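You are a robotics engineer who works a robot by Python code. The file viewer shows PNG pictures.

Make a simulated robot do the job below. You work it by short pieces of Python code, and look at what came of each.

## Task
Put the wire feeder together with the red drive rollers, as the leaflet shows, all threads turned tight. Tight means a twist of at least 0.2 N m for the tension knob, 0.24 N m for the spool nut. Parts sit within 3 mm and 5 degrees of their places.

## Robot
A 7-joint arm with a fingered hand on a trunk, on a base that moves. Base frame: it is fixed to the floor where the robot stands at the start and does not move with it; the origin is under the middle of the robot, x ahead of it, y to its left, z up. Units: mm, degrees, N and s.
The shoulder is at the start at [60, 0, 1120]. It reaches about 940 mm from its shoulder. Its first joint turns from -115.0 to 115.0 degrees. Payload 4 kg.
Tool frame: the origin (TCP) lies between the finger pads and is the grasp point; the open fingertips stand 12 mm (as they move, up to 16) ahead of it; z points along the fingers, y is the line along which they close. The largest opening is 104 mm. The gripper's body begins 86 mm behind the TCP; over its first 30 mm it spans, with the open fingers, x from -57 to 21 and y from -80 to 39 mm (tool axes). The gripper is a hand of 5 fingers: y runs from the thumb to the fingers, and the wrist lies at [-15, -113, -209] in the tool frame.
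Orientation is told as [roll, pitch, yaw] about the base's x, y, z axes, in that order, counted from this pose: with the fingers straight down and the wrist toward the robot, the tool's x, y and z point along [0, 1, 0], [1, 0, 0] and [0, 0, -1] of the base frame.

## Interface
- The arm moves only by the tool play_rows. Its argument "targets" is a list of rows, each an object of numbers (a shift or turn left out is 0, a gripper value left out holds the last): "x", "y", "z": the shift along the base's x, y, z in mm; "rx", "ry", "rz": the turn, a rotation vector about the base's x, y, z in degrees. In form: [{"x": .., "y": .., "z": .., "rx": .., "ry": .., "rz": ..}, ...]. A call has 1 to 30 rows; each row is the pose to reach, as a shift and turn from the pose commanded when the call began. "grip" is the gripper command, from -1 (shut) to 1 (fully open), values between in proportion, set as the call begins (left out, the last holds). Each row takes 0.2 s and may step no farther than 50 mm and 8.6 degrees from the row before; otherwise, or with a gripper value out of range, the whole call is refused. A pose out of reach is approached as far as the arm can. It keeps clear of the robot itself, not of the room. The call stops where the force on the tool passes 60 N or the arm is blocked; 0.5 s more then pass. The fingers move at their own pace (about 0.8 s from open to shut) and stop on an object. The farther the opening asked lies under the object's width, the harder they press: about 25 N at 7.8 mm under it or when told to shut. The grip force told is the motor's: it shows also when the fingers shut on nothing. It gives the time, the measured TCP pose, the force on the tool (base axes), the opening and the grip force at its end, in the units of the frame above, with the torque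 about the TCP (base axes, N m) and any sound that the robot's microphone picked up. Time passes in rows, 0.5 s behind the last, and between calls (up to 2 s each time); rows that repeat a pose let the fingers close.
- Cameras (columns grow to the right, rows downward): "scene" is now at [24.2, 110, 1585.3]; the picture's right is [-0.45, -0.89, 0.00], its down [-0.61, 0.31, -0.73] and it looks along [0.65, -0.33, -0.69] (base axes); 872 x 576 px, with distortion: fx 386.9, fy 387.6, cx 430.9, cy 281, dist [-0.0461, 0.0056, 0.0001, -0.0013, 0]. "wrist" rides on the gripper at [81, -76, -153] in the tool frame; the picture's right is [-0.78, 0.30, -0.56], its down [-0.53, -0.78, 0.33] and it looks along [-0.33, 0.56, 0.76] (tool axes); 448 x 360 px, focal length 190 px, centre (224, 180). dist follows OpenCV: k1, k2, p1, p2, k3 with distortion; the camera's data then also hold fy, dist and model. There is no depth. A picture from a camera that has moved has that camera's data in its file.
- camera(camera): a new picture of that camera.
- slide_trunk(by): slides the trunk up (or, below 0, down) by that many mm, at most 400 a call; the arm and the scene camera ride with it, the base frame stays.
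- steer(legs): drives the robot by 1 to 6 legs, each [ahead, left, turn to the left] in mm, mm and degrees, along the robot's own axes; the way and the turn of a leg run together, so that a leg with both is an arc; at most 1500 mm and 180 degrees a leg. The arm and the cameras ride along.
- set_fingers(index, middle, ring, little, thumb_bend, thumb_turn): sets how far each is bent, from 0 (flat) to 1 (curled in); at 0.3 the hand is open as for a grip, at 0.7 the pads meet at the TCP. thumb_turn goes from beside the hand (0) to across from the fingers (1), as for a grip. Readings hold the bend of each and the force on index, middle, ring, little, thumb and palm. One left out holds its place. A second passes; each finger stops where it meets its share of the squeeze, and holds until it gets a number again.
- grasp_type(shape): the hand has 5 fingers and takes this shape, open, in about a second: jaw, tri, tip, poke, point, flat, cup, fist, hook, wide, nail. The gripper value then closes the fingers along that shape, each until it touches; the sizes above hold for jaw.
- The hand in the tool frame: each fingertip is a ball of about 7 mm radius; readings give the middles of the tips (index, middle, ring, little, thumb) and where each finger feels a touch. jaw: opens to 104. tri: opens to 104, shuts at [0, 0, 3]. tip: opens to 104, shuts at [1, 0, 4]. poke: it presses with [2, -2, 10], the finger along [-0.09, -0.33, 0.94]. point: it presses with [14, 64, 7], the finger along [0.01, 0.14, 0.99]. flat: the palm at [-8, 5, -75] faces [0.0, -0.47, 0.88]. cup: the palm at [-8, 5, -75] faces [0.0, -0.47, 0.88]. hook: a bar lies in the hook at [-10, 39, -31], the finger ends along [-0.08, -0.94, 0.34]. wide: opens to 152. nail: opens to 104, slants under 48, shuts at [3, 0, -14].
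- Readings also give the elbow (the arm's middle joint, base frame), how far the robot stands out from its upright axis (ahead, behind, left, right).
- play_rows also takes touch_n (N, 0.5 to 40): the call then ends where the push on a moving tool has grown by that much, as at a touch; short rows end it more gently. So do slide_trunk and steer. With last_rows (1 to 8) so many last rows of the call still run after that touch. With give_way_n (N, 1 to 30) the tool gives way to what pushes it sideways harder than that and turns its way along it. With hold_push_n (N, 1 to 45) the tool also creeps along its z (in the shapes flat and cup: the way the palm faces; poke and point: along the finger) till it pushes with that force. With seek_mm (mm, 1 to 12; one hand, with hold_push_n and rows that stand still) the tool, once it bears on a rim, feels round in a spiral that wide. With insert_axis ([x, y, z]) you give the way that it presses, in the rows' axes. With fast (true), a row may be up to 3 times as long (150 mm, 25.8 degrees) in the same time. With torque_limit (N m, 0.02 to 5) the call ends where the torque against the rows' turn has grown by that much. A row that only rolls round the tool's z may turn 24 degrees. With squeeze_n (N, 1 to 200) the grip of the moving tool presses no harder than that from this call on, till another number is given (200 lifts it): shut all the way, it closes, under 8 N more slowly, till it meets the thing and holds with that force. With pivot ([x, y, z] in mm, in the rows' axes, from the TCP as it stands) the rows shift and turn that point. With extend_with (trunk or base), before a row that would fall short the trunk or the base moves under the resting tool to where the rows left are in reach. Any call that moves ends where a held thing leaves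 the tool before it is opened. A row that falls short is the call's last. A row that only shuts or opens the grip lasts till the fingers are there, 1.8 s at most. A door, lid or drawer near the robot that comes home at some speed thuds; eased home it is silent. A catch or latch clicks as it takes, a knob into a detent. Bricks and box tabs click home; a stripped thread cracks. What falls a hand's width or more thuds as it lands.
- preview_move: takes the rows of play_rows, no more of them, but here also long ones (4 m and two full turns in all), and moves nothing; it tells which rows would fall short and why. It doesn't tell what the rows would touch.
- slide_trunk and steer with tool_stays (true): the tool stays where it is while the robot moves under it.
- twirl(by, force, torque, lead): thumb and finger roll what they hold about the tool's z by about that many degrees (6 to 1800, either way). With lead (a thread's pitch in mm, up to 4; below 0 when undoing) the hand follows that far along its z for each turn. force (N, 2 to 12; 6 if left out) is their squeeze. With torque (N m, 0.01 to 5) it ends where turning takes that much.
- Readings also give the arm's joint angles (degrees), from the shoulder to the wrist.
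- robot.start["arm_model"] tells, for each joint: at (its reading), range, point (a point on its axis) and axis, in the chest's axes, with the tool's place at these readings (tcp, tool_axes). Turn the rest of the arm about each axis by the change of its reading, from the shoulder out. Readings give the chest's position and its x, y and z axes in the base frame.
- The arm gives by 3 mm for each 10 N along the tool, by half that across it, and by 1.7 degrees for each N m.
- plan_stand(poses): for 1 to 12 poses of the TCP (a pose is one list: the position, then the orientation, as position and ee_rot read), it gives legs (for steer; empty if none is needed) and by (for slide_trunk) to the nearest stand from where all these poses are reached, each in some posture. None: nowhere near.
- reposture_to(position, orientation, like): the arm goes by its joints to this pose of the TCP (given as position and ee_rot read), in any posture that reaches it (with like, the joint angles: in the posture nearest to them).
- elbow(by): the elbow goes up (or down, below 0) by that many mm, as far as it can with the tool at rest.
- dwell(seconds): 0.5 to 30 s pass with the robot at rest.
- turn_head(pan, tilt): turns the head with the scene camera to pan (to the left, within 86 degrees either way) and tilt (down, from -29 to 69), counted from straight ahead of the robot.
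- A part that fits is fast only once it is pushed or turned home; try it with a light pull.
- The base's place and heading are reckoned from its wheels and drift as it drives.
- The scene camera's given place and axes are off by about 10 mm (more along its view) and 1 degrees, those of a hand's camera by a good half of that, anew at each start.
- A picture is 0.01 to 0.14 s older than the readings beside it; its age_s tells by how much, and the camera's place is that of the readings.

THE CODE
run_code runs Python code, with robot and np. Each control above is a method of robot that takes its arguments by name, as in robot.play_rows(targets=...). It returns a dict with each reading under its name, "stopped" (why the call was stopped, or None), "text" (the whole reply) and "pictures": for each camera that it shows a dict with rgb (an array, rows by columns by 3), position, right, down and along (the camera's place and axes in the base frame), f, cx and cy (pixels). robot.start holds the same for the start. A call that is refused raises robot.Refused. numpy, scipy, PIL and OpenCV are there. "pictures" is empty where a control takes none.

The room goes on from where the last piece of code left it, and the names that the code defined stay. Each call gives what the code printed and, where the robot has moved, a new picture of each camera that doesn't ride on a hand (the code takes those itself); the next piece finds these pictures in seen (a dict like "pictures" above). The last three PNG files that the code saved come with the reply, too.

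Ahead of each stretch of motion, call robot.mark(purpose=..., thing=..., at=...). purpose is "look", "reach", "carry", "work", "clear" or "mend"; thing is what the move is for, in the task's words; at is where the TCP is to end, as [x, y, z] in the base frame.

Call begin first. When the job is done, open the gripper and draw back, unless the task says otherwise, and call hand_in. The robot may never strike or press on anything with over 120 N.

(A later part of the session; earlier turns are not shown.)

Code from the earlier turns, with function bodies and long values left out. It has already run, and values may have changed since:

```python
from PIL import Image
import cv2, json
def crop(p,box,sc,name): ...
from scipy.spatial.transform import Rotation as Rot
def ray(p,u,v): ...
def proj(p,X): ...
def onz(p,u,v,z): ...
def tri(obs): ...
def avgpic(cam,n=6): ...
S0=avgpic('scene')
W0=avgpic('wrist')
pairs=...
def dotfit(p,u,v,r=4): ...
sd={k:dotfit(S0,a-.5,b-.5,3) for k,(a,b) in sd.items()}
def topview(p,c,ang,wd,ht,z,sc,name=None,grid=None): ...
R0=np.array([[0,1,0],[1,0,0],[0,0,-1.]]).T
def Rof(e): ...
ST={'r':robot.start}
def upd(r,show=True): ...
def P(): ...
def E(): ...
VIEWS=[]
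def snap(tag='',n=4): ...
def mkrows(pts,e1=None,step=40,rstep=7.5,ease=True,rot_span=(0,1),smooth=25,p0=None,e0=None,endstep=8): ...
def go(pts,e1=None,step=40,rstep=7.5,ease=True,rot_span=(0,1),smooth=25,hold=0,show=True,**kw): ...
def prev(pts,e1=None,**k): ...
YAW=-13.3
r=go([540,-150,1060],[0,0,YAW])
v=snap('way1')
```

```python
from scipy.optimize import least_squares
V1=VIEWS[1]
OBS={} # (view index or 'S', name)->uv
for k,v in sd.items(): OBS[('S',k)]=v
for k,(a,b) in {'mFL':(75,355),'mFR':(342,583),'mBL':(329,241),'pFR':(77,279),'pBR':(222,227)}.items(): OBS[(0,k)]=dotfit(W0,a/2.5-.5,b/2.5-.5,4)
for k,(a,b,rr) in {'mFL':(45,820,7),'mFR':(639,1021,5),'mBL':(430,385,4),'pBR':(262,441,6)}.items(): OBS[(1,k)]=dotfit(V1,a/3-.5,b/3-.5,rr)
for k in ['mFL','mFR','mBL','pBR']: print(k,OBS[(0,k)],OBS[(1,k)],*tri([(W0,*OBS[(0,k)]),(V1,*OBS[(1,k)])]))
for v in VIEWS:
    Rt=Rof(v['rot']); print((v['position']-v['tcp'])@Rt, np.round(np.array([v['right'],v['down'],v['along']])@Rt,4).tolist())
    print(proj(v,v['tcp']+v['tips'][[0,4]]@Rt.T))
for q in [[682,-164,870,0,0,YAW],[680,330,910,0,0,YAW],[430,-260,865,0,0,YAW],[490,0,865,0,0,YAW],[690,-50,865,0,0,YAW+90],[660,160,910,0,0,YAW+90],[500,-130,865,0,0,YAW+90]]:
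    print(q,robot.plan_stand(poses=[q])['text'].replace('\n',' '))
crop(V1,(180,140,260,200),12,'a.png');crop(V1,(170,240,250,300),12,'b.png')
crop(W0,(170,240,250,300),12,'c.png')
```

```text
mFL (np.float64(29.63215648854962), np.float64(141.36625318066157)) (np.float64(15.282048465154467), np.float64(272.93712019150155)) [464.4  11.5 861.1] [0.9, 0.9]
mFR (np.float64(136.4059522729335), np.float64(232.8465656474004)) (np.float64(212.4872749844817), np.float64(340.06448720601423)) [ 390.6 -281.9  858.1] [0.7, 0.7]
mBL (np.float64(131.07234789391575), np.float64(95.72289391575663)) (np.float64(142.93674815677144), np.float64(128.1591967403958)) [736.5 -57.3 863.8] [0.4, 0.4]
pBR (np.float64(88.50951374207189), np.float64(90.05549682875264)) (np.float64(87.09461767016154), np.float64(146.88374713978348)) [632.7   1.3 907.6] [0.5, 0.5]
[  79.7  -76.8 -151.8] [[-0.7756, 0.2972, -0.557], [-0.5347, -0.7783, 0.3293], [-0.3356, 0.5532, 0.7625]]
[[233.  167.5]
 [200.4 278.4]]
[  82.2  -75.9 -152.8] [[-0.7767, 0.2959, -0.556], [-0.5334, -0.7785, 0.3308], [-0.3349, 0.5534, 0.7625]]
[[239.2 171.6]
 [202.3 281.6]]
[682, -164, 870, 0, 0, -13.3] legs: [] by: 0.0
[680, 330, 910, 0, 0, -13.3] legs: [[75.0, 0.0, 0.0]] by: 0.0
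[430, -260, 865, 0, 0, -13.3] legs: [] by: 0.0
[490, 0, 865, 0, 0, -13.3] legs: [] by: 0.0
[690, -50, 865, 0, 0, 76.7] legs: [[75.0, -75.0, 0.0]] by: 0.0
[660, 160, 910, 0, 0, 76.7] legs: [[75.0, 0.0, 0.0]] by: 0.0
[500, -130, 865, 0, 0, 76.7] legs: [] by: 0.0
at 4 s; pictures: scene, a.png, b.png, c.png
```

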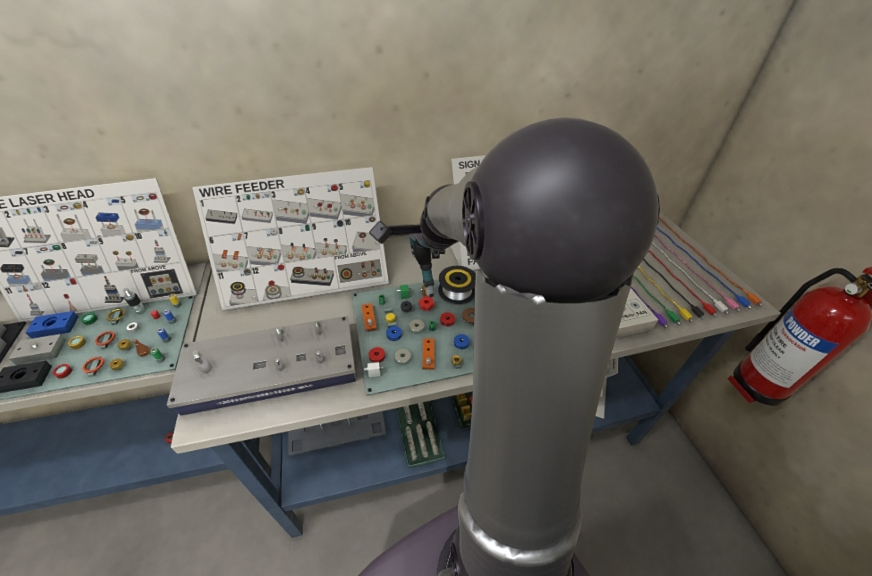

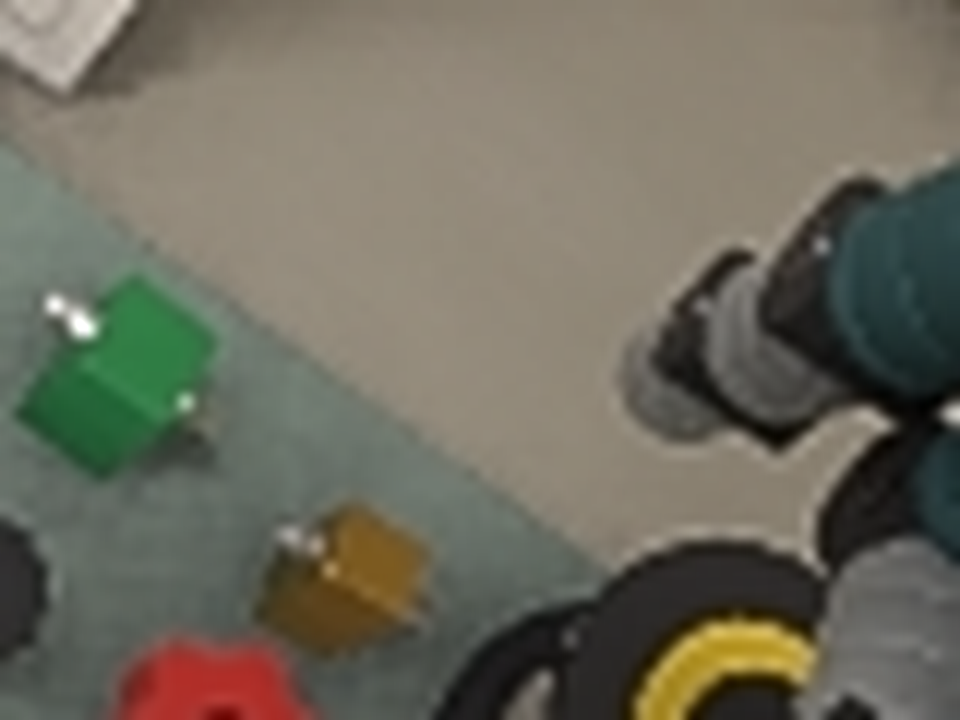

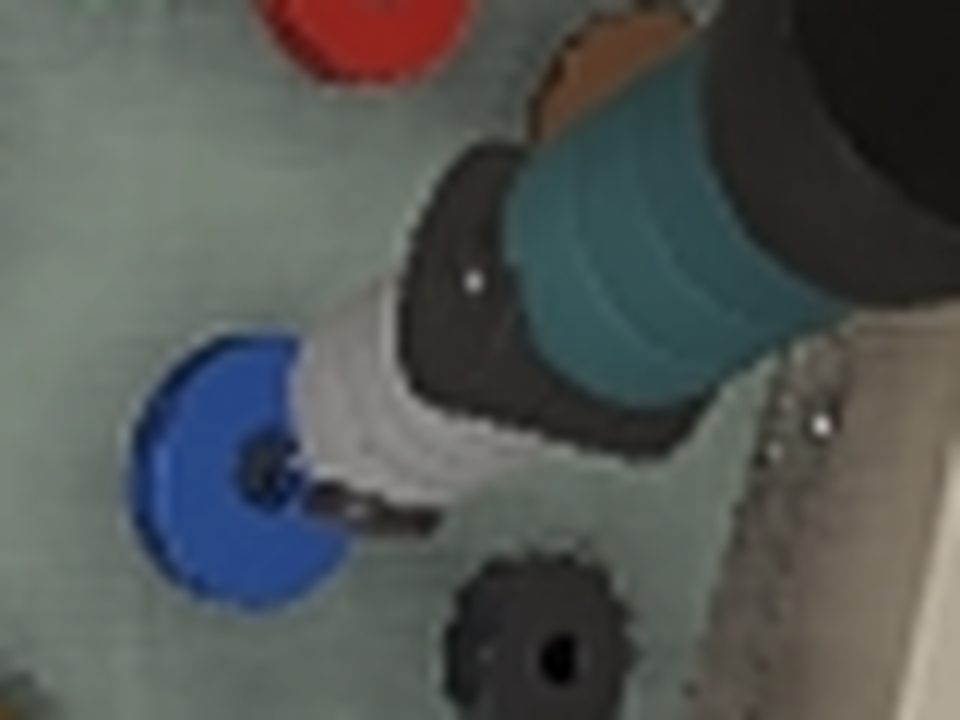

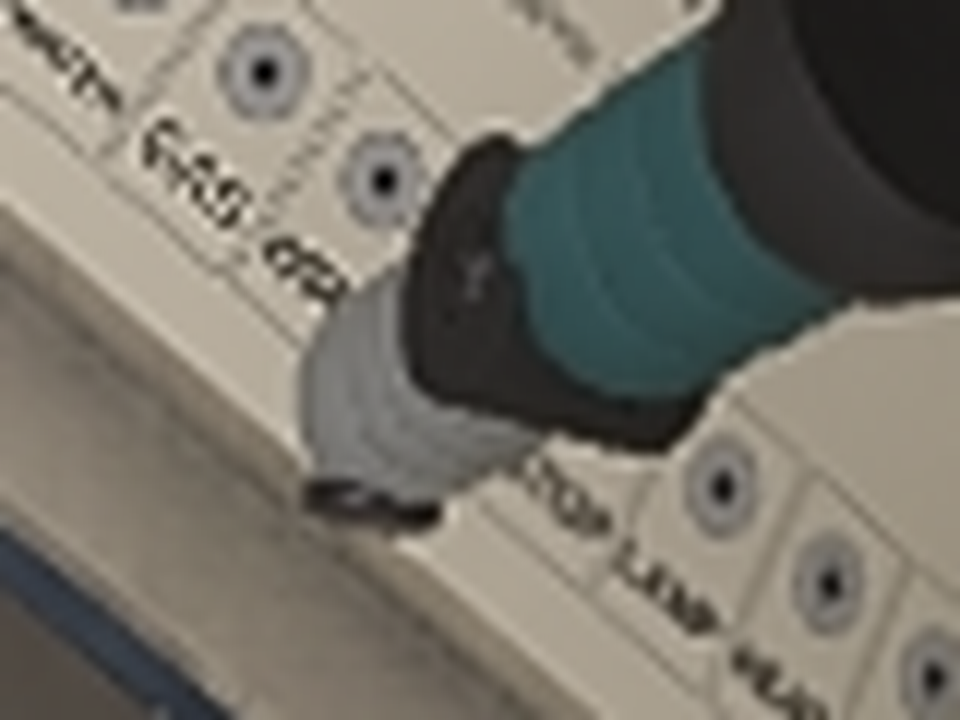

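```python
def G(w): return float(np.clip(w/52-1,-1,1))
print(onz(V1,192,168.6,888),onz(V1,180+59/12-.5,140+445/12-.5,860))
prev([[665,-75,950],[665,-75,870]],[0,0,YAW+90])
prev([[620,150,1000],[620,150,915]],[0,0,YAW+90])
prev([[660,320,1000],[660,320,915]],[0,0,YAW])
r=go([[670,-165,990],[679,-166,945]],[0,0,YAW],grip=G(40))
print(r['fingertips'])
v=snap('hover green'); crop(v,(0,0,448,360),3,'a.png')
Rt=Rof(v['rot']); print(v['tcp'],(v['position']-v['tcp'])@Rt)
```

```text
[ 678.5 -168.4  888. ] [ 669.7 -165.7  860. ]
every row is in reach
fingertips at the last pose, as now bent (base frame): [[677.0, -18.0, 869.0], [672.0, -80.0, 918.0], [687.0, -87.0, 926.0], [699.0, -91.0, 933.0], [650.0, -133.0, 869.0]]
every row is in reach
fingertips at the last pose, as now bent (base frame): [[632.0, 207.0, 914.0], [627.0, 145.0, 963.0], [642.0, 138.0, 971.0], [654.0, 134.0, 978.0], [605.0, 92.0, 914.0]]
every row is in reach
fingertips at the last pose, as now bent (base frame): [[716.0, 308.0, 914.0], [653.0, 313.0, 963.0], [647.0, 298.0, 971.0], [643.0, 286.0, 978.0], [601.0, 335.0, 914.0]]
t 6.0 pos [677.5, -166.6, 947.1] rot [0.3, 0.3, -13.3] F [0.9, 0.1, 0.0] T [-0.02, -0.02, 0.02] w 40.8 gf 0.1 ff [0.0, 0.0, 0.0, 0.1, 0.1, 0.0] stop None
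   >> joints allow a turn about the tool's z of: [120.0, -100.0]
[[-0.7, 27.3, 3.8], [-9.2, -4.7, -47.3], [-25.0, -6.4, -56.3], [-36.4, -7.5, -61.6], [-0.1, -27.6, 3.2]]
[ 677.5 -166.6  947.1] [  80.7  -75.5 -151.8]
at 6 s; pictures: scene, a.png
```

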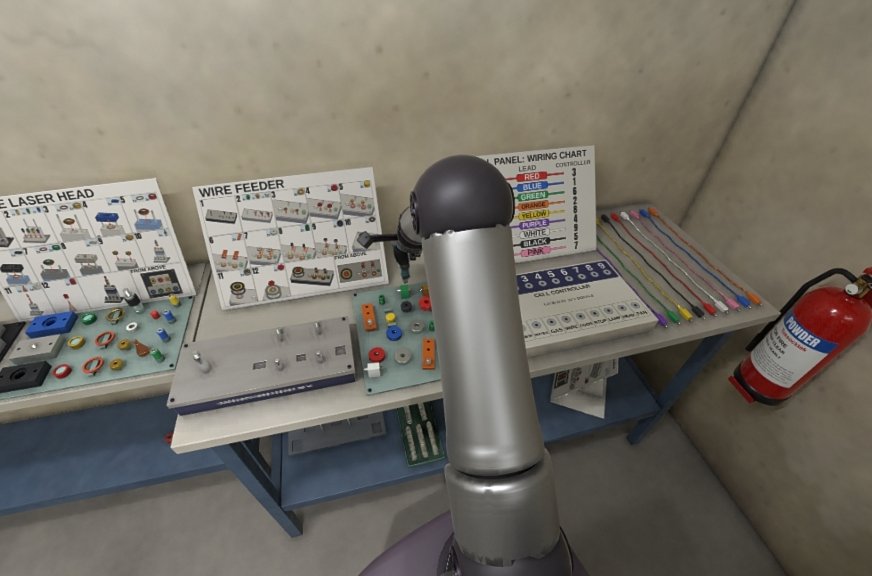

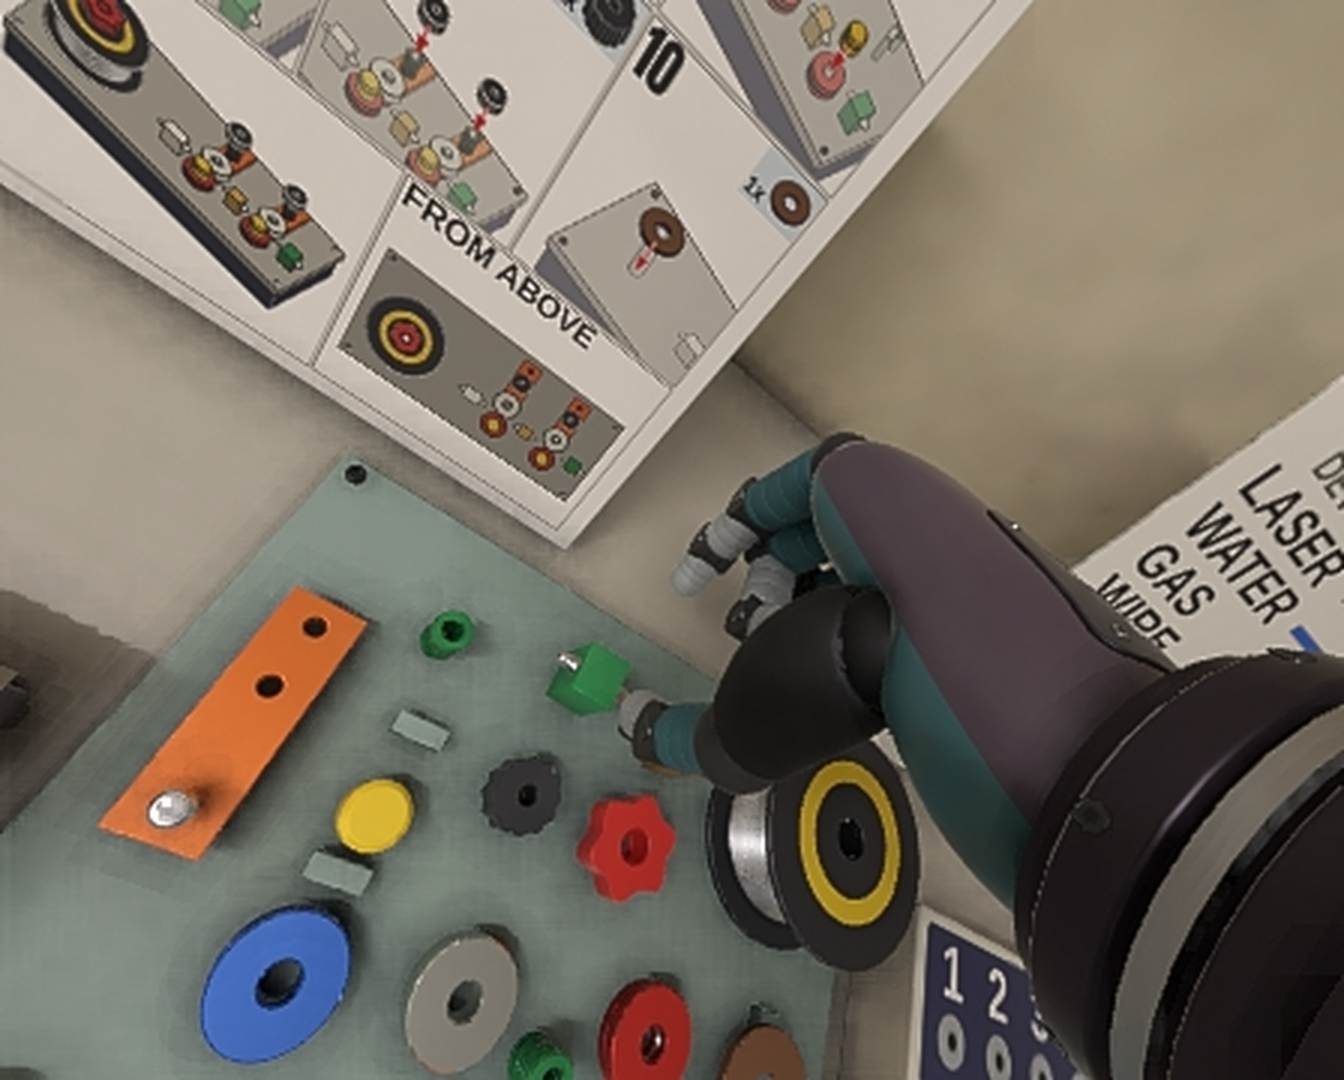

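```python
from PIL import ImageDraw
def zoom(p,box,sc,name=None,pts=(),lines=(),gamma=1.0,grid=10):
    x0,y0,x1,y1=[int(b) for b in box]
    a=p['rgb'] if isinstance(p,dict) else p
    if gamma!=1: a=(255*(a/255.)**gamma).astype(np.uint8)
    im=Image.fromarray(a).crop((x0,y0,x1,y1)).resize((int((x1-x0)*sc),int((y1-y0)*sc)),Image.BICUBIC)
    d=ImageDraw.Draw(im)
    T=lambda u,v:((u+.5-x0)*sc,(v+.5-y0)*sc)
    if grid:
        for u in range((x0//grid+1)*grid,x1,grid): X=T(u,0)[0]; d.line([X,0,X,8],fill=(255,255,0)); d.text((X+2,8),str(u),fill=(255,255,0))
        for v in range((y0//grid+1)*grid,y1,grid): Y=T(0,v)[1]; d.line([0,Y,8,Y],fill=(255,255,0)); d.text((10,Y-5),str(v),fill=(255,255,0))
    for q in pts:
        X,Y=T(*q); d.ellipse([X-1.5,Y-1.5,X+1.5,Y+1.5],fill=(255,0,255))
    for l in lines: d.line([T(*q) for q in l],fill=(0,255,255),width=1)
    if name: im.save(name)
    return im
V2=VIEWS[2]
zoom(V2,(170,165,260,255),12,'a.png')
# leaflet rectified
src=np.float32([[390,248],[625,427],[563,498],[338,346]])/3-.5
dst=np.float32([[100,100],[1200,100],[1200,550],[100,550]])
H=cv2.getPerspectiveTransform(src,dst)
Image.fromarray(cv2.warpPerspective(V2['rgb'],H,(1300,650),flags=cv2.INTER_LANCZOS4)).save('b.png')
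zoom(V2,(0,0,180,110),7.5,'c.png',grid=0)
```

```text
at 6 s; pictures: a.png, b.png, c.png
```

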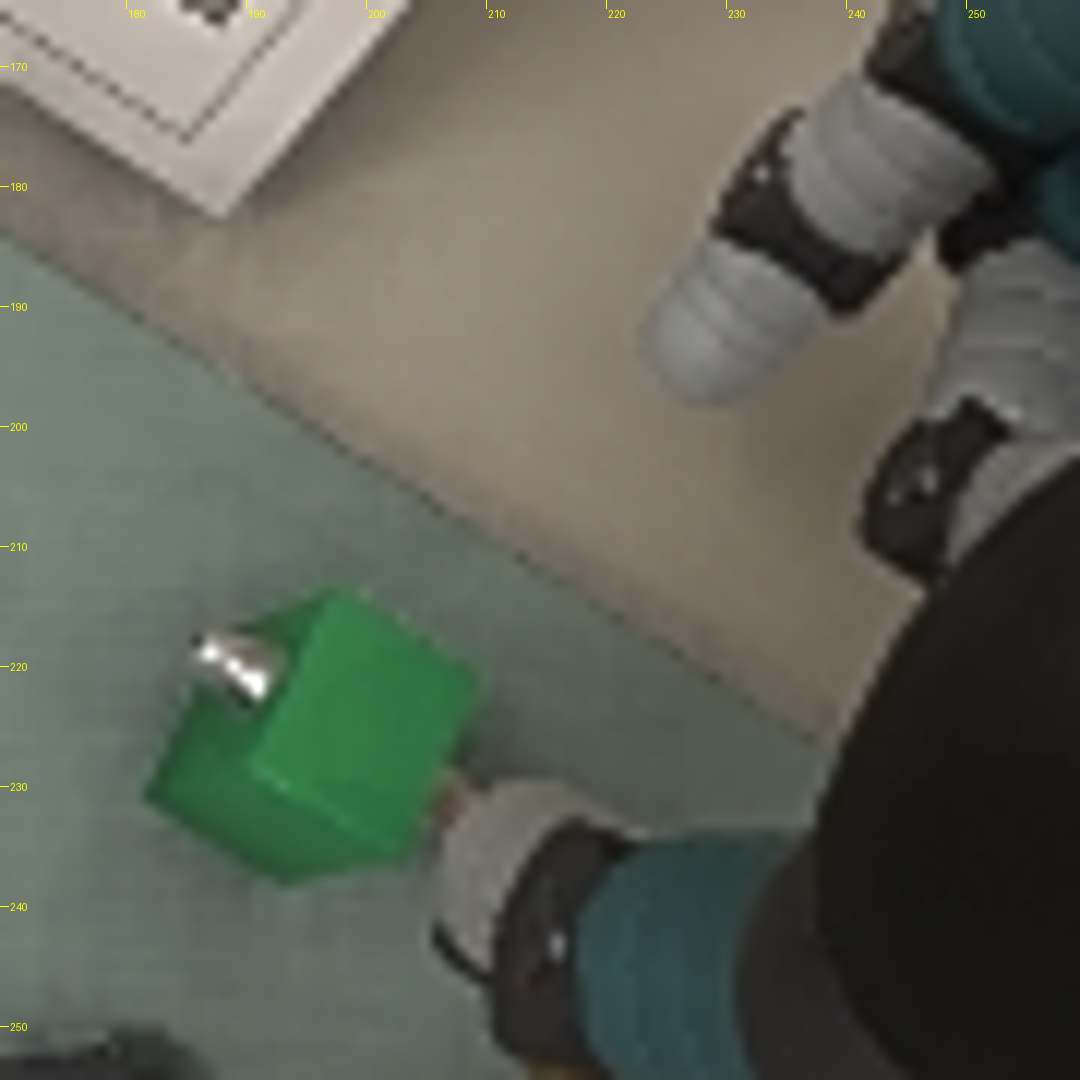

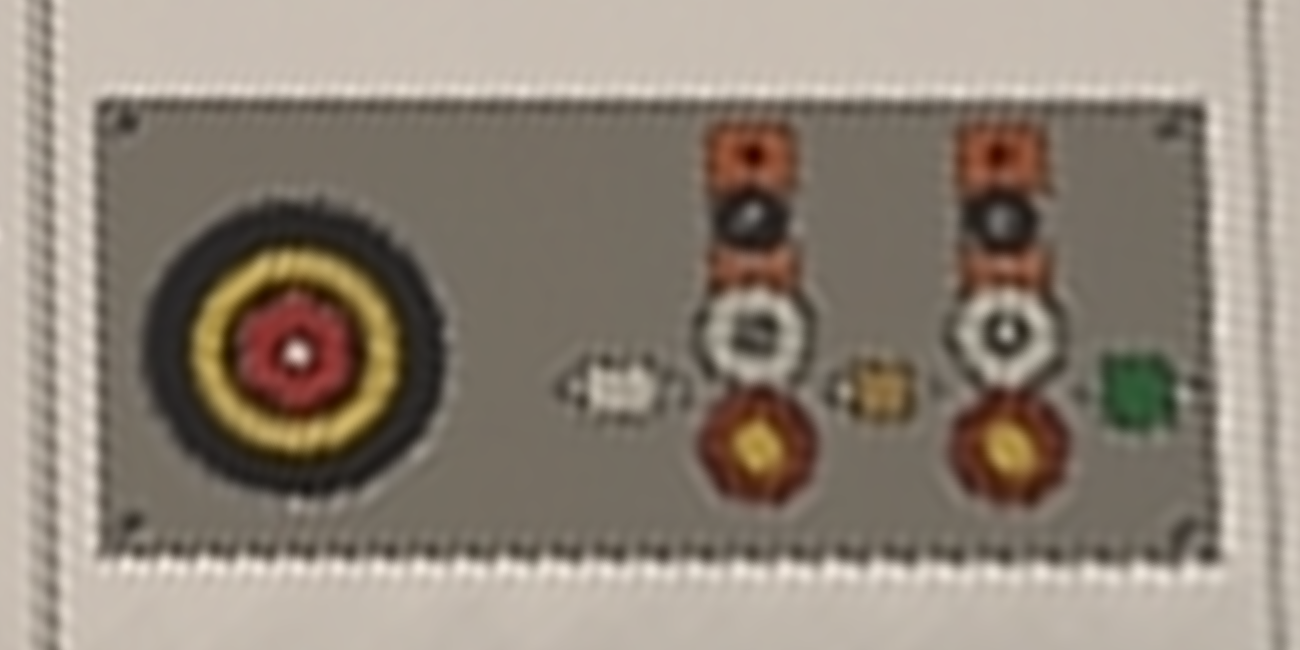

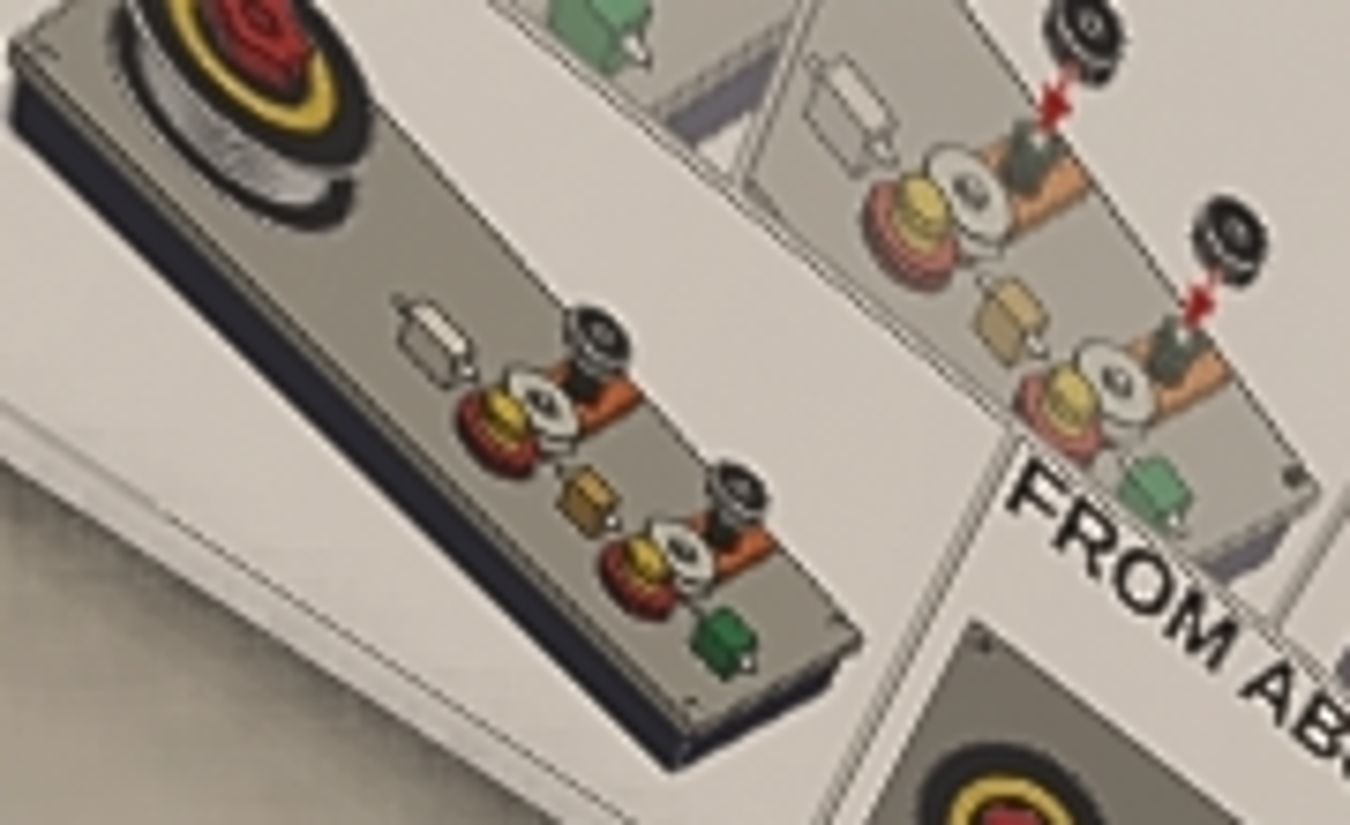

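```python
from scipy.ndimage import map_coordinates, gaussian_filter1d
def sample(p,uv):
    if '_f' not in p:
        from scipy.ndimage import spline_filter
        p['_f']=[spline_filter(p['rgb'][...,c].astype(float),3) for c in range(3)]
    return np.stack([map_coordinates(p['_f'][c],[uv[...,1],uv[...,0]],order=3,prefilter=False,mode='nearest') for c in range(3)],-1)
def edges(p,X,N,rng=2.5,chan=None,sign=0):
    t=np.arange(-rng,rng+1e-6,0.1)
    Q=X[:,None,:]+t[None,:,None]*N[:,None,:]
    uv=proj(p,Q.reshape(-1,3)).reshape(len(X),len(t),2)
    C=sample(p,uv)
    if chan is not None: C=chan(C)[...,None]
    g=gaussian_filter1d(C,3,axis=1,order=1,mode='nearest')
    m=np.linalg.norm(g,axis=2) if sign==0 else (g.mean(2)*sign)
    i=m.argmax(1); ok=(i>1)&(i<len(t)-2)
    H,Wd=p['rgb'].shape[:2]; uvm=uv[np.arange(len(X)),i]
    ok&=(uvm[:,0]>1)&(uvm[:,0]<Wd-2)&(uvm[:,1]>1)&(uvm[:,1]<H-2)
    return t[i],m.max(1)*10*ok,uvm
def circ(p,c,r,rng=2.5,arc=(0,360),chan=None,sign=0,fixr=False,n=72,it=3):
    c=np.array(c,float)
    a=np.radians(np.linspace(arc[0],arc[1],n,endpoint=False)); N=np.stack([np.cos(a),np.sin(a),0*a],1)
    for k in range(it):
        d,m,uv=edges(p,c+r*N,N,rng if k==0 else min(rng,1.8),chan,sign)
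        ok=m>0.25*np.percentile(m,70)
        if ok.sum()<8: return None
        A=np.c_[N[:,:2],np.ones(n)] if not fixr else N[:,:2]
        s=least_squares(lambda x:(A@x-d)[ok],np.zeros(A.shape[1]),loss='cauchy',f_scale=0.3)
        c[:2]+=s.x[:2]
        if not fixr: r+=s.x[2]
    res=(A@s.x-d)
    return dict(c=c,r=r,uv=proj(p,c)[0],rms=float(np.median(np.abs(res[ok]))),n=int((ok&(np.abs(res)<0.6)).sum()),pts=uv[ok])
def ring(c,r,n=48):
    a=np.linspace(0,2*np.pi,n+1); return np.array(c,float)+r*np.stack([np.cos(a),np.sin(a),0*a],1)
# name: (z guess, r, {view:(u,v) in the enlarged pictures})
FE={'a1h1':(874,3.3,{0:(303/2.5,268/2.5),1:(415/3,460/3),2:(315/3,627/3)}),
'a1h2':(874,3.3,{0:(288/2.5,275/2.5),1:(394/3,486/3),2:(269/3,686/3)}),
'a2h1':(874,3.3,{0:(294/2.5,413/2.5),1:(478/3,756/3)}),
'a2h2':(874,3.3,{0:(274/2.5,420/2.5),1:(449/3,791/3)}),
'cap1':(878,11,{0:(307/2.5,320/2.5),1:(448/3,561/3),2:(375/3,817/3)}),
'cap2':(878,11,{0:(349/2.5,552/2.5),1:(640/3,970/3)}),
'blue1':(872,18,{0:(271/2.5,341/2.5),1:(406/3,628/3),2:(278/3,985/3)}),
'red1':(872,18,{0:(187/2.5,329/2.5),1:(255/3,670/3)}),
'red2':(872,18,{0:(375/2.5,424/2.5),1:(604/3,712/3),2:(652/3,1043/3)}),
'grey1':(872,18,{0:(218/2.5,380/2.5),1:(342/3,753/3)}),
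'grey2':(872,18,{0:(320/2.5,375/2.5),1:(499/3,662/3),2:(464/3,1002/3)}),
'spoolY':(912,34,{0:(473/2.5,399/2.5),2:(851/3,839/3)}),
'sp1':(872,11,{0:(272/2.5,487/2.5),1:(496/3,917/3)}),
'sp2':(872,11,{0:(314/2.5,522/2.5),1:(575/3,948/3)}),
'k1h':(876,3,{0:(354/2.5,338/2.5),1:(532/3,565/3),2:(527/3,795/3)}),
'k2h':(876,3,{0:(369/2.5,512/2.5),1:(649/3,884/3)}),
}
ov={0:[],1:[],2:[]}
for k,(z,r,vs) in FE.items():
    for i,(u,v) in vs.items():
        p=VIEWS[i]; f=circ(p,onz(p,u-.5,v-.5,z),r,rng=3 if r>5 else 2.2)
        print(k,i,f['c'],round(f['r'],2),round(f['rms'],2),f['n']); OBS[(i,k)]=f['uv']; ov[i].append(proj(p,ring(f['c'],f['r'])))
OBS[(2,'mBL')]=dotfit(V2,355/3-.5,474/3-.5,6)
zoom(W0,(20,80,220,250),6,'a.png',lines=ov[0]);zoom(V1,(0,110,260,350),5,'b.png',lines=ov[1]);zoom(V2,(20,140,320,360),4.5,'c.png',lines=ov[2]);
```

```text
a1h1 0 [673.7 -63.7 874. ] 2.71 0.16 65
a1h1 1 [673.6 -65.5 874. ] 3.26 0.18 65
a1h1 2 [673.3 -67.7 874. ] 3.49 0.1 72
a1h2 0 [651.9 -58.2 874. ] 3.12 0.19 55
a1h2 1 [652.2 -60.2 874. ] 3.52 0.11 72
a1h2 2 [651.9 -62.3 874. ] 3.58 0.05 72
a2h1 0 [ 511.  -150.5  874. ] 2.96 0.12 72
a2h1 1 [ 514.7 -148.9  874. ] 3.25 0.1 72
a2h2 0 [ 496.  -142.4  874. ] 1.17 0.13 58
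a2h2 1 [ 495.7 -138.6  874. ] 3.37 0.11 72
cap1 0 [ 615. -103.  878.] 10.63 0.3 56
cap1 1 [ 616.7 -102.5  878. ] 10.74 0.39 54
cap1 2 [ 619.4 -104.9  878. ] 10.67 0.1 67
cap2 0 [ 415.  -270.9  878. ] 10.64 0.21 59
cap2 1 [ 419.5 -268.3  878. ] 10.6 0.19 65
blue1 0 [571.9 -91.6 872. ] 17.47 0.36 46
blue1 1 [572.3 -91.9 872. ] 18.47 0.44 46
blue1 2 [574.7 -94.8 872. ] 17.07 0.19 62
red1 0 [534.1 -33.1 872. ] 17.56 0.35 55
red1 1 [535.8 -34.4 872. ] 17.38 0.21 64
red2 0 [ 549.5 -223.1  872. ] 19.15 0.42 44
red2 1 [ 553.1 -220.4  872. ] 19.04 0.52 38
red2 2 [ 555.7 -223.6  872. ] 17.31 0.19 44
grey1 0 [503.8 -82.1 872. ] 17.71 0.17 62
grey1 1 [505.4 -82.6 872. ] 17.3 0.11 71
grey2 0 [ 566.6 -147.5  872. ] 17.6 0.4 50
grey2 1 [ 568.2 -147.4  872. ] 17.42 0.21 61
grey2 2 [ 569.5 -149.2  872. ] 17.53 0.15 63
spoolY 0 [ 625.3 -295.6  912. ] 32.79 0.29 60
spoolY 2 [ 632.4 -289.1  912. ] 31.32 0.12 70
sp1 0 [ 438.7 -178.6  872. ] 10.04 0.25 53
sp1 1 [ 440.5 -179.2  872. ] 12.07 0.25 46
sp2 0 [ 426.4 -227.3  872. ] 9.92 0.13 60
sp2 1 [ 427.2 -227.7  872. ] 10.93 0.36 48
k1h 0 [ 632.2 -149.6  876. ] 2.6 0.08 68
k1h 1 [ 632.2 -151.8  876. ] 3.04 0.11 72
k1h 2 [ 631.6 -154.2  876. ] 3.61 0.1 71
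k2h 0 [ 460.6 -266.4  876. ] 2.89 0.23 67
k2h 1 [ 460.6 -268.   876. ] 3.16 0.1 72
at 6 s; pictures: a.png, b.png, c.png
```

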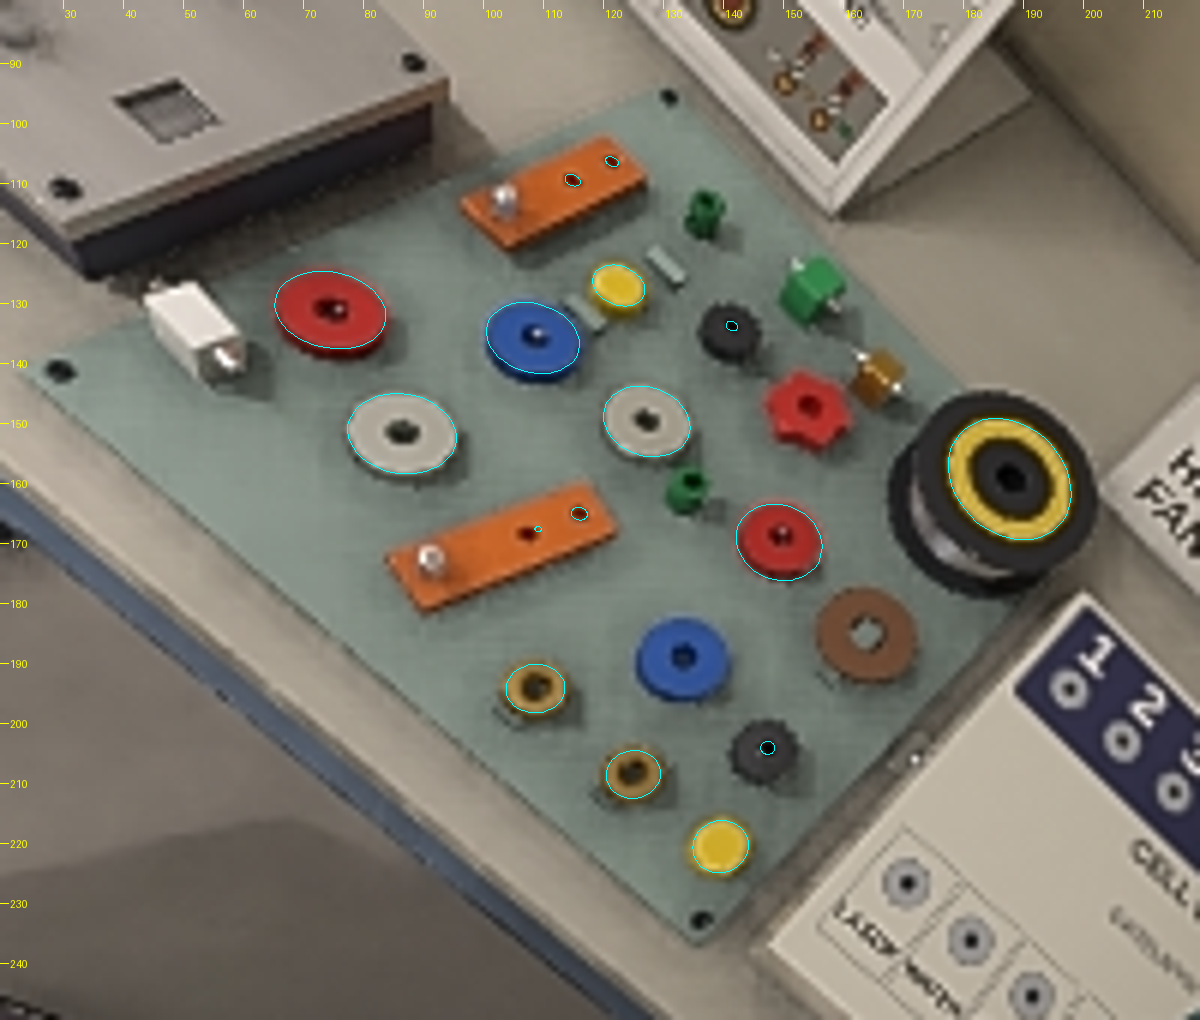

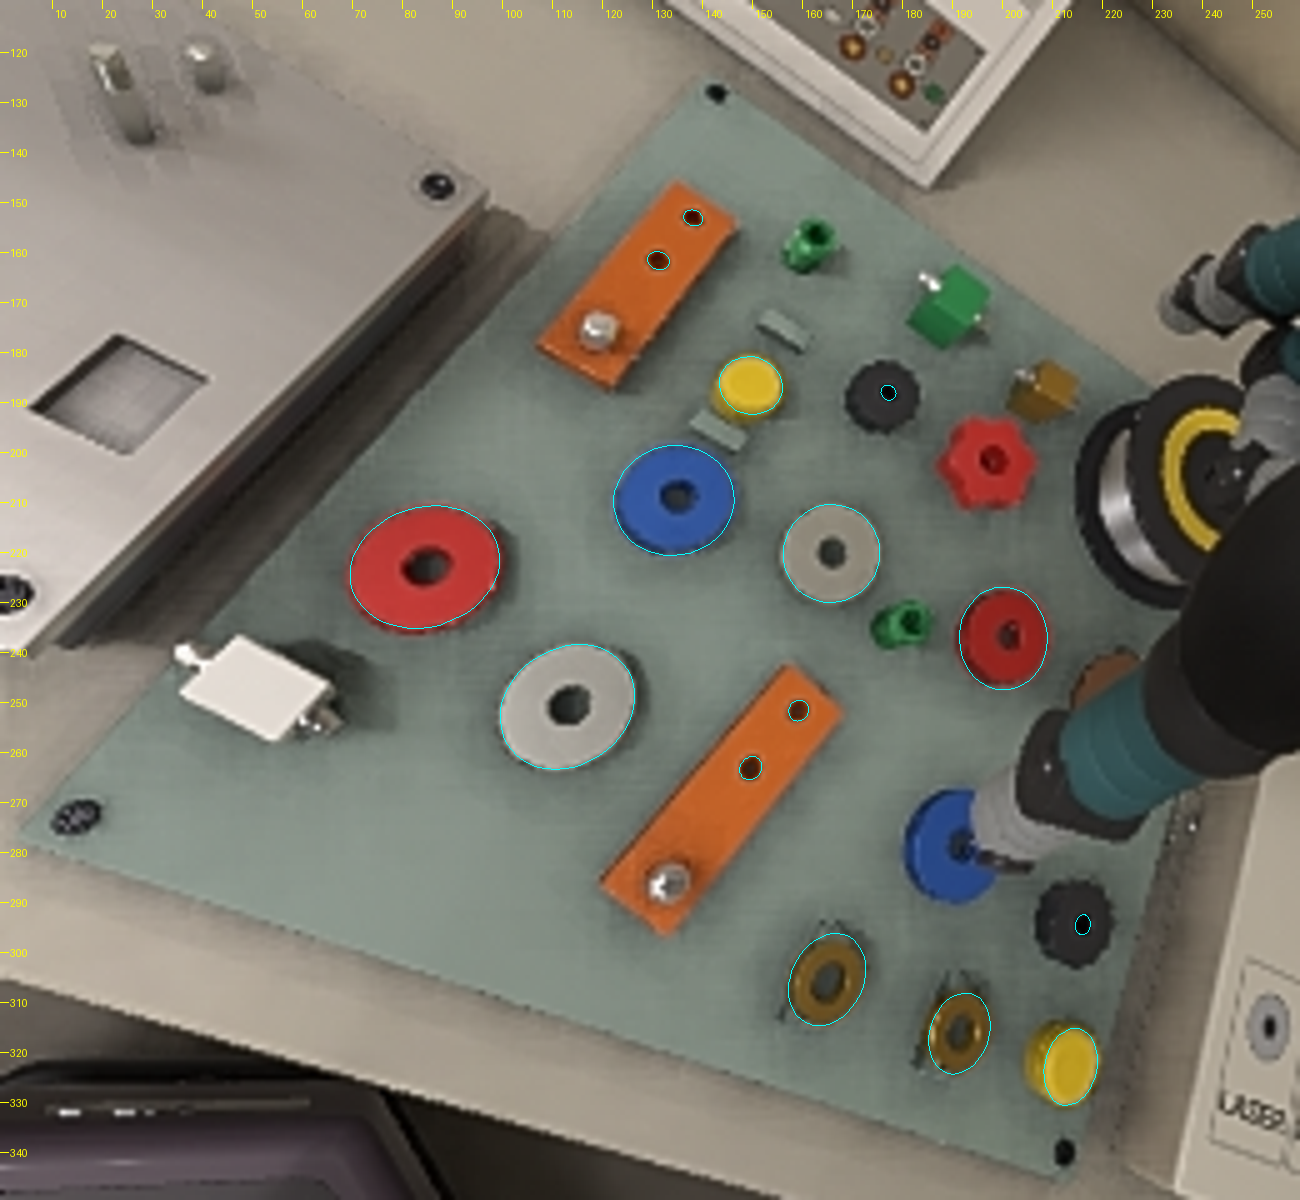

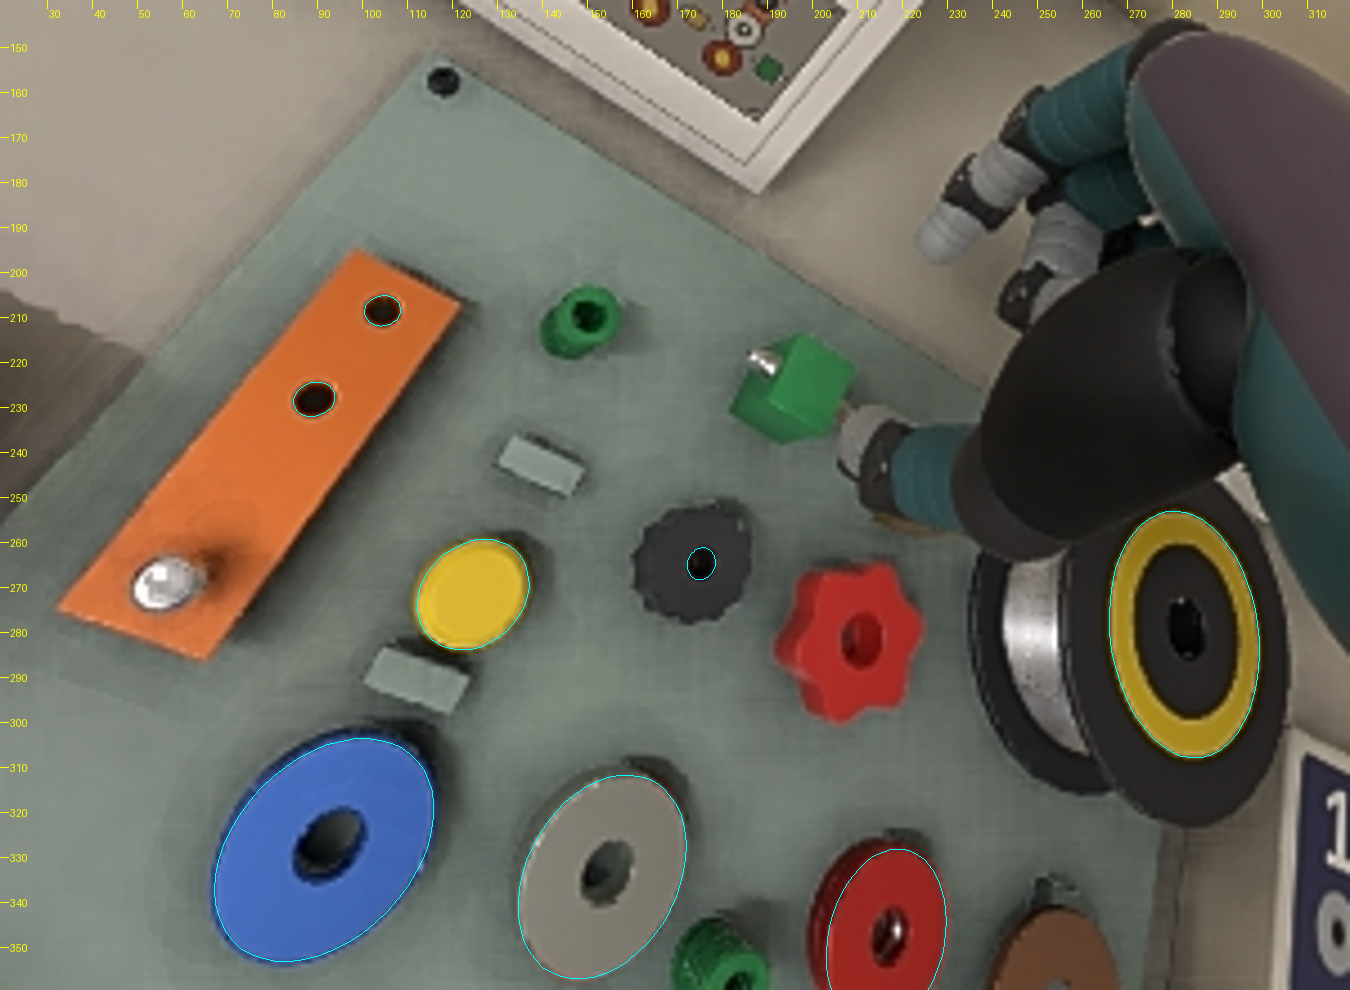

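```python
for k in [(0,'a2h2'),(0,'red2'),(1,'red2'),(1,'blue1'),(1,'sp1'),(1,'sp2')]: OBS.pop(k,None)
def camR(p): 
    M=np.array([p['right'],p['down'],p['along']]).T; U,_,Vt=np.linalg.svd(M); return U@Vt
MR=Rot.from_matrix([Rof(v['rot']).T@camR(v) for v in VIEWS]).mean().as_matrix()  # nominal mount
MT=np.array([81,-76,-153.])
for v in VIEWS:
    v['given']=(np.array(v['position']),camR(v))
TIPOBS=[(2,0,(228.8,192.5),0.8),(1,0,(236.2,171.6),0.8),(2,4,(213,237),1.5),(1,4,(201.6,274.5),2)]
TOOLOBS=[]  # (view, point name, tool-frame point, sigma xyz)
PRI={}      # name -> (xyz, sigma)
SAMEZ=[['mFL','mFR','mBL'],['pFR','pBR','pFL','pBL'],['a1h1','a1h2','a2h1','a2h2'],['cap1','cap2'],['grey1','grey2'],['red1','red2','blue1'],['k1h','k2h']]
PTS={}
CAL=dict(m=np.zeros(6),s=np.zeros(6))
S0['given']=(np.array(S0['position']),camR(S0))
def setcam(p,pos,Rc):
    p['position']=pos; p['right'],p['down'],p['along']=Rc.T
def pj(pos,Rc,X,f=189.7):
    c=(X-pos)@Rc; return np.array([224+f*c[0]/c[2],180+f*c[1]/c[2]])
def rv(x): return Rot.from_rotvec(np.radians(x)).as_matrix()
def bundle(sp=0.7,sr=0.2,sg=0.7,sgr=0.2,verbose=True):
    cnt={}
    for (i,k) in OBS: cnt[k]=cnt.get(k,0)+1
    names=[k for k in cnt]
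    vi=sorted({i for (i,k) in OBS if i!='S'}|{t[0] for t in TIPOBS})
    for k in names:
        if k not in PTS:
            ob=[(S0 if i=='S' else VIEWS[i],*OBS[(i,kk)]) for (i,kk) in OBS if kk==k]
            PTS[k]=tri(ob)[0] if len(ob)>1 else onz(*ob[0],907)
    x0=np.r_[CAL['m'],CAL['s'],np.concatenate([VIEWS[i].get('d',np.zeros(6)) for i in vi]),np.concatenate([PTS[k] for k in names])]
    nv=len(vi); tags=[]
    def unpack(x):
        return x[:6],x[6:12],dict(zip(vi,x[12:12+6*nv].reshape(-1,6))),dict(zip(names,x[12+6*nv:].reshape(-1,3)))
    def res(x,tag=False):
        m,s,D,X=unpack(x); out=[m[:3]/4,m[3:]/0.5,s[:3]/10,s[3:]/1]
        mt=MT+m[:3]; mr=rv(m[3:])@MR; C={}
        for i in vi:
            v=VIEWS[i]; t=v['tcp']+D[i][:3]; R=rv(D[i][3:])@Rof(v['rot']); C[i]=(t+R@mt,R@mr)
            out+=[D[i][:3]/sp,D[i][3:]/sr,(t+R@MT-v['given'][0])/sg,Rot.from_matrix(R@MR@v['given'][1].T).as_rotvec(degrees=True)/sgr]
        Sx=dict(S0); setcam(Sx,S0['given'][0]+s[:3],rv(s[3:])@S0['given'][1])
        for (i,k),uv in OBS.items():
            e=(proj(Sx,X[k])[0]-uv) if i=='S' else (pj(*C[i],X[k])-uv)
            e=e/0.25; n=np.linalg.norm(e)
            if tag: tags.append(((i,k),e*0.25))
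            out.append(e*np.sqrt(np.log1p((n/2.5)**2)*6.25)/max(n,1e-9))
        for i,j,uv,sig in TIPOBS:
            e=pj(mt,mr,VIEWS[i]['tips'][j])-uv; out.append(e/sig)
            if tag: tags.append(((i,'tip%d'%j),e))
        for g in SAMEZ:
            g=[k for k in g if k in X]
            if g: zs=np.array([X[k][2] for k in g]); out.append((zs-zs.mean())/0.15)
        for k,(q,sig) in PRI.items():
            if k in X: out.append((X[k]-q)/np.array(sig))
        for fn in EXTRA: out.append(np.atleast_1d(fn(mt,mr,X)))
        return np.concatenate(out)
    s_=least_squares(res,x0,method='lm' if False else 'trf',max_nfev=25)
    res(s_.x,True); m,s,D,X=unpack(s_.x); CAL['m']=m;CAL['s']=s; PTS.update(X)
    cov=np.linalg.pinv(s_.jac.T@s_.jac)
    for i in vi: VIEWS[i]['d']=D[i]
    for v in VIEWS: applycal(v)
    setcam(S0,S0['given'][0]+s[:3],rv(s[3:])@S0['given'][1])
    if verbose:
        with np.printoptions(precision=2):
            print('mount',m,'+-',np.sqrt(np.diag(cov))[:6],'scene',s,'cost',s_.cost)
            for i in vi:
                v=VIEWS[i]; t=v['tcp']+D[i][:3]; R=rv(D[i][3:])@Rof(v['rot'])
                print(i,v['tag'],'vs reading',D[i],'vs given cam',t+R@MT-v['given'][0],Rot.from_matrix(R@MR@v['given'][1].T).as_rotvec(degrees=True))
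            print('big res',[(k,e) for k,e in tags if np.linalg.norm(e)>0.5])
EXTRA=[]
def applycal(v):
    m=CAL['m']
    if 'given' not in v: v['given']=(np.array(v['position']),camR(v))
    if 'd' in v: t=v['tcp']+v['d'][:3]; R=rv(v['d'][3:])@Rof(v['rot'])
    else:
        R=Rot.from_matrix([Rof(v['rot']),v['given'][1]@MR.T]).mean().as_matrix(); t=0.5*(v['tcp']+v['given'][0]-R@MT)
    v['T']=t; v['R']=R; setcam(v,t+R@(MT+m[:3]),R@rv(m[3:])@MR)
bundle()
for k,x in PTS.items(): print(k,x)
```

```text
mount [ 3.01 -4.73 -7.13  0.14 -0.38  0.21] +- [1.16 1.38 1.92 0.18 0.2  0.22] scene [  3.15  -4.85 -12.4   -0.46   0.02  -1.1 ] cost 18.704480498196126
0 start vs reading [-0.38 -0.78 -0.62 -0.05  0.    0.03] vs given cam [0.39 0.65 0.55] [-0.01 -0.08  0.05]
1 way1 vs reading [ 0.1   0.54  0.03 -0.01 -0.   -0.06] vs given cam [-0.2  -0.53  0.26] [-0.06 -0.02  0.02]
2 hover green vs reading [ 0.33 -0.16 -0.65 -0.02 -0.04  0.03] vs given cam [-0.26  0.3   0.5 ] [ 0.01  0.07 -0.06]
big res [((0, 'a2h1'), array([-0.34, -1.28])), ((1, 'tip0'), array([ 0.32, -0.9 ])), ((2, 'tip4'), array([-0.37,  1.88])), ((1, 'tip4'), array([-0.9 , -0.05]))]
mFL [459.8  12.2 866.4]
mFR [ 384.8 -281.7  866.4]
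mBL [734.6 -57.1 866.4]
pFR [502.5  34.4 910.6]
pBR [629.9   2.5 910.6]
pFL [585.6 360.5 910.6]
pBL [713.7 328.5 910.6]
a1h1 [668.2 -64.9 880.9]
a1h2 [646.8 -59.5 880.9]
a2h1 [ 509.  -148.4  880.9]
a2h2 [ 490.1 -137.7  880.9]
cap1 [ 613.8 -102.8  879.2]
cap2 [ 411.8 -271.9  879.2]
blue1 [568.5 -91.9 876.7]
red1 [530.8 -33.2 876.7]
red2 [ 548.4 -223.1  876.7]
grey1 [500.1 -81.9 876.7]
grey2 [ 563.  -147.3  876.7]
spoolY [ 626.7 -297.6  910.9]
sp1 [ 1732.4   188.1 -3786.2]
sp2 [ 164.5 -210.8 1891.3]
k1h [ 625.9 -150.7  885.4]
k2h [ 454.8 -266.5  885.4]
at 6 s; pictures: none, as the robot has not moved
```

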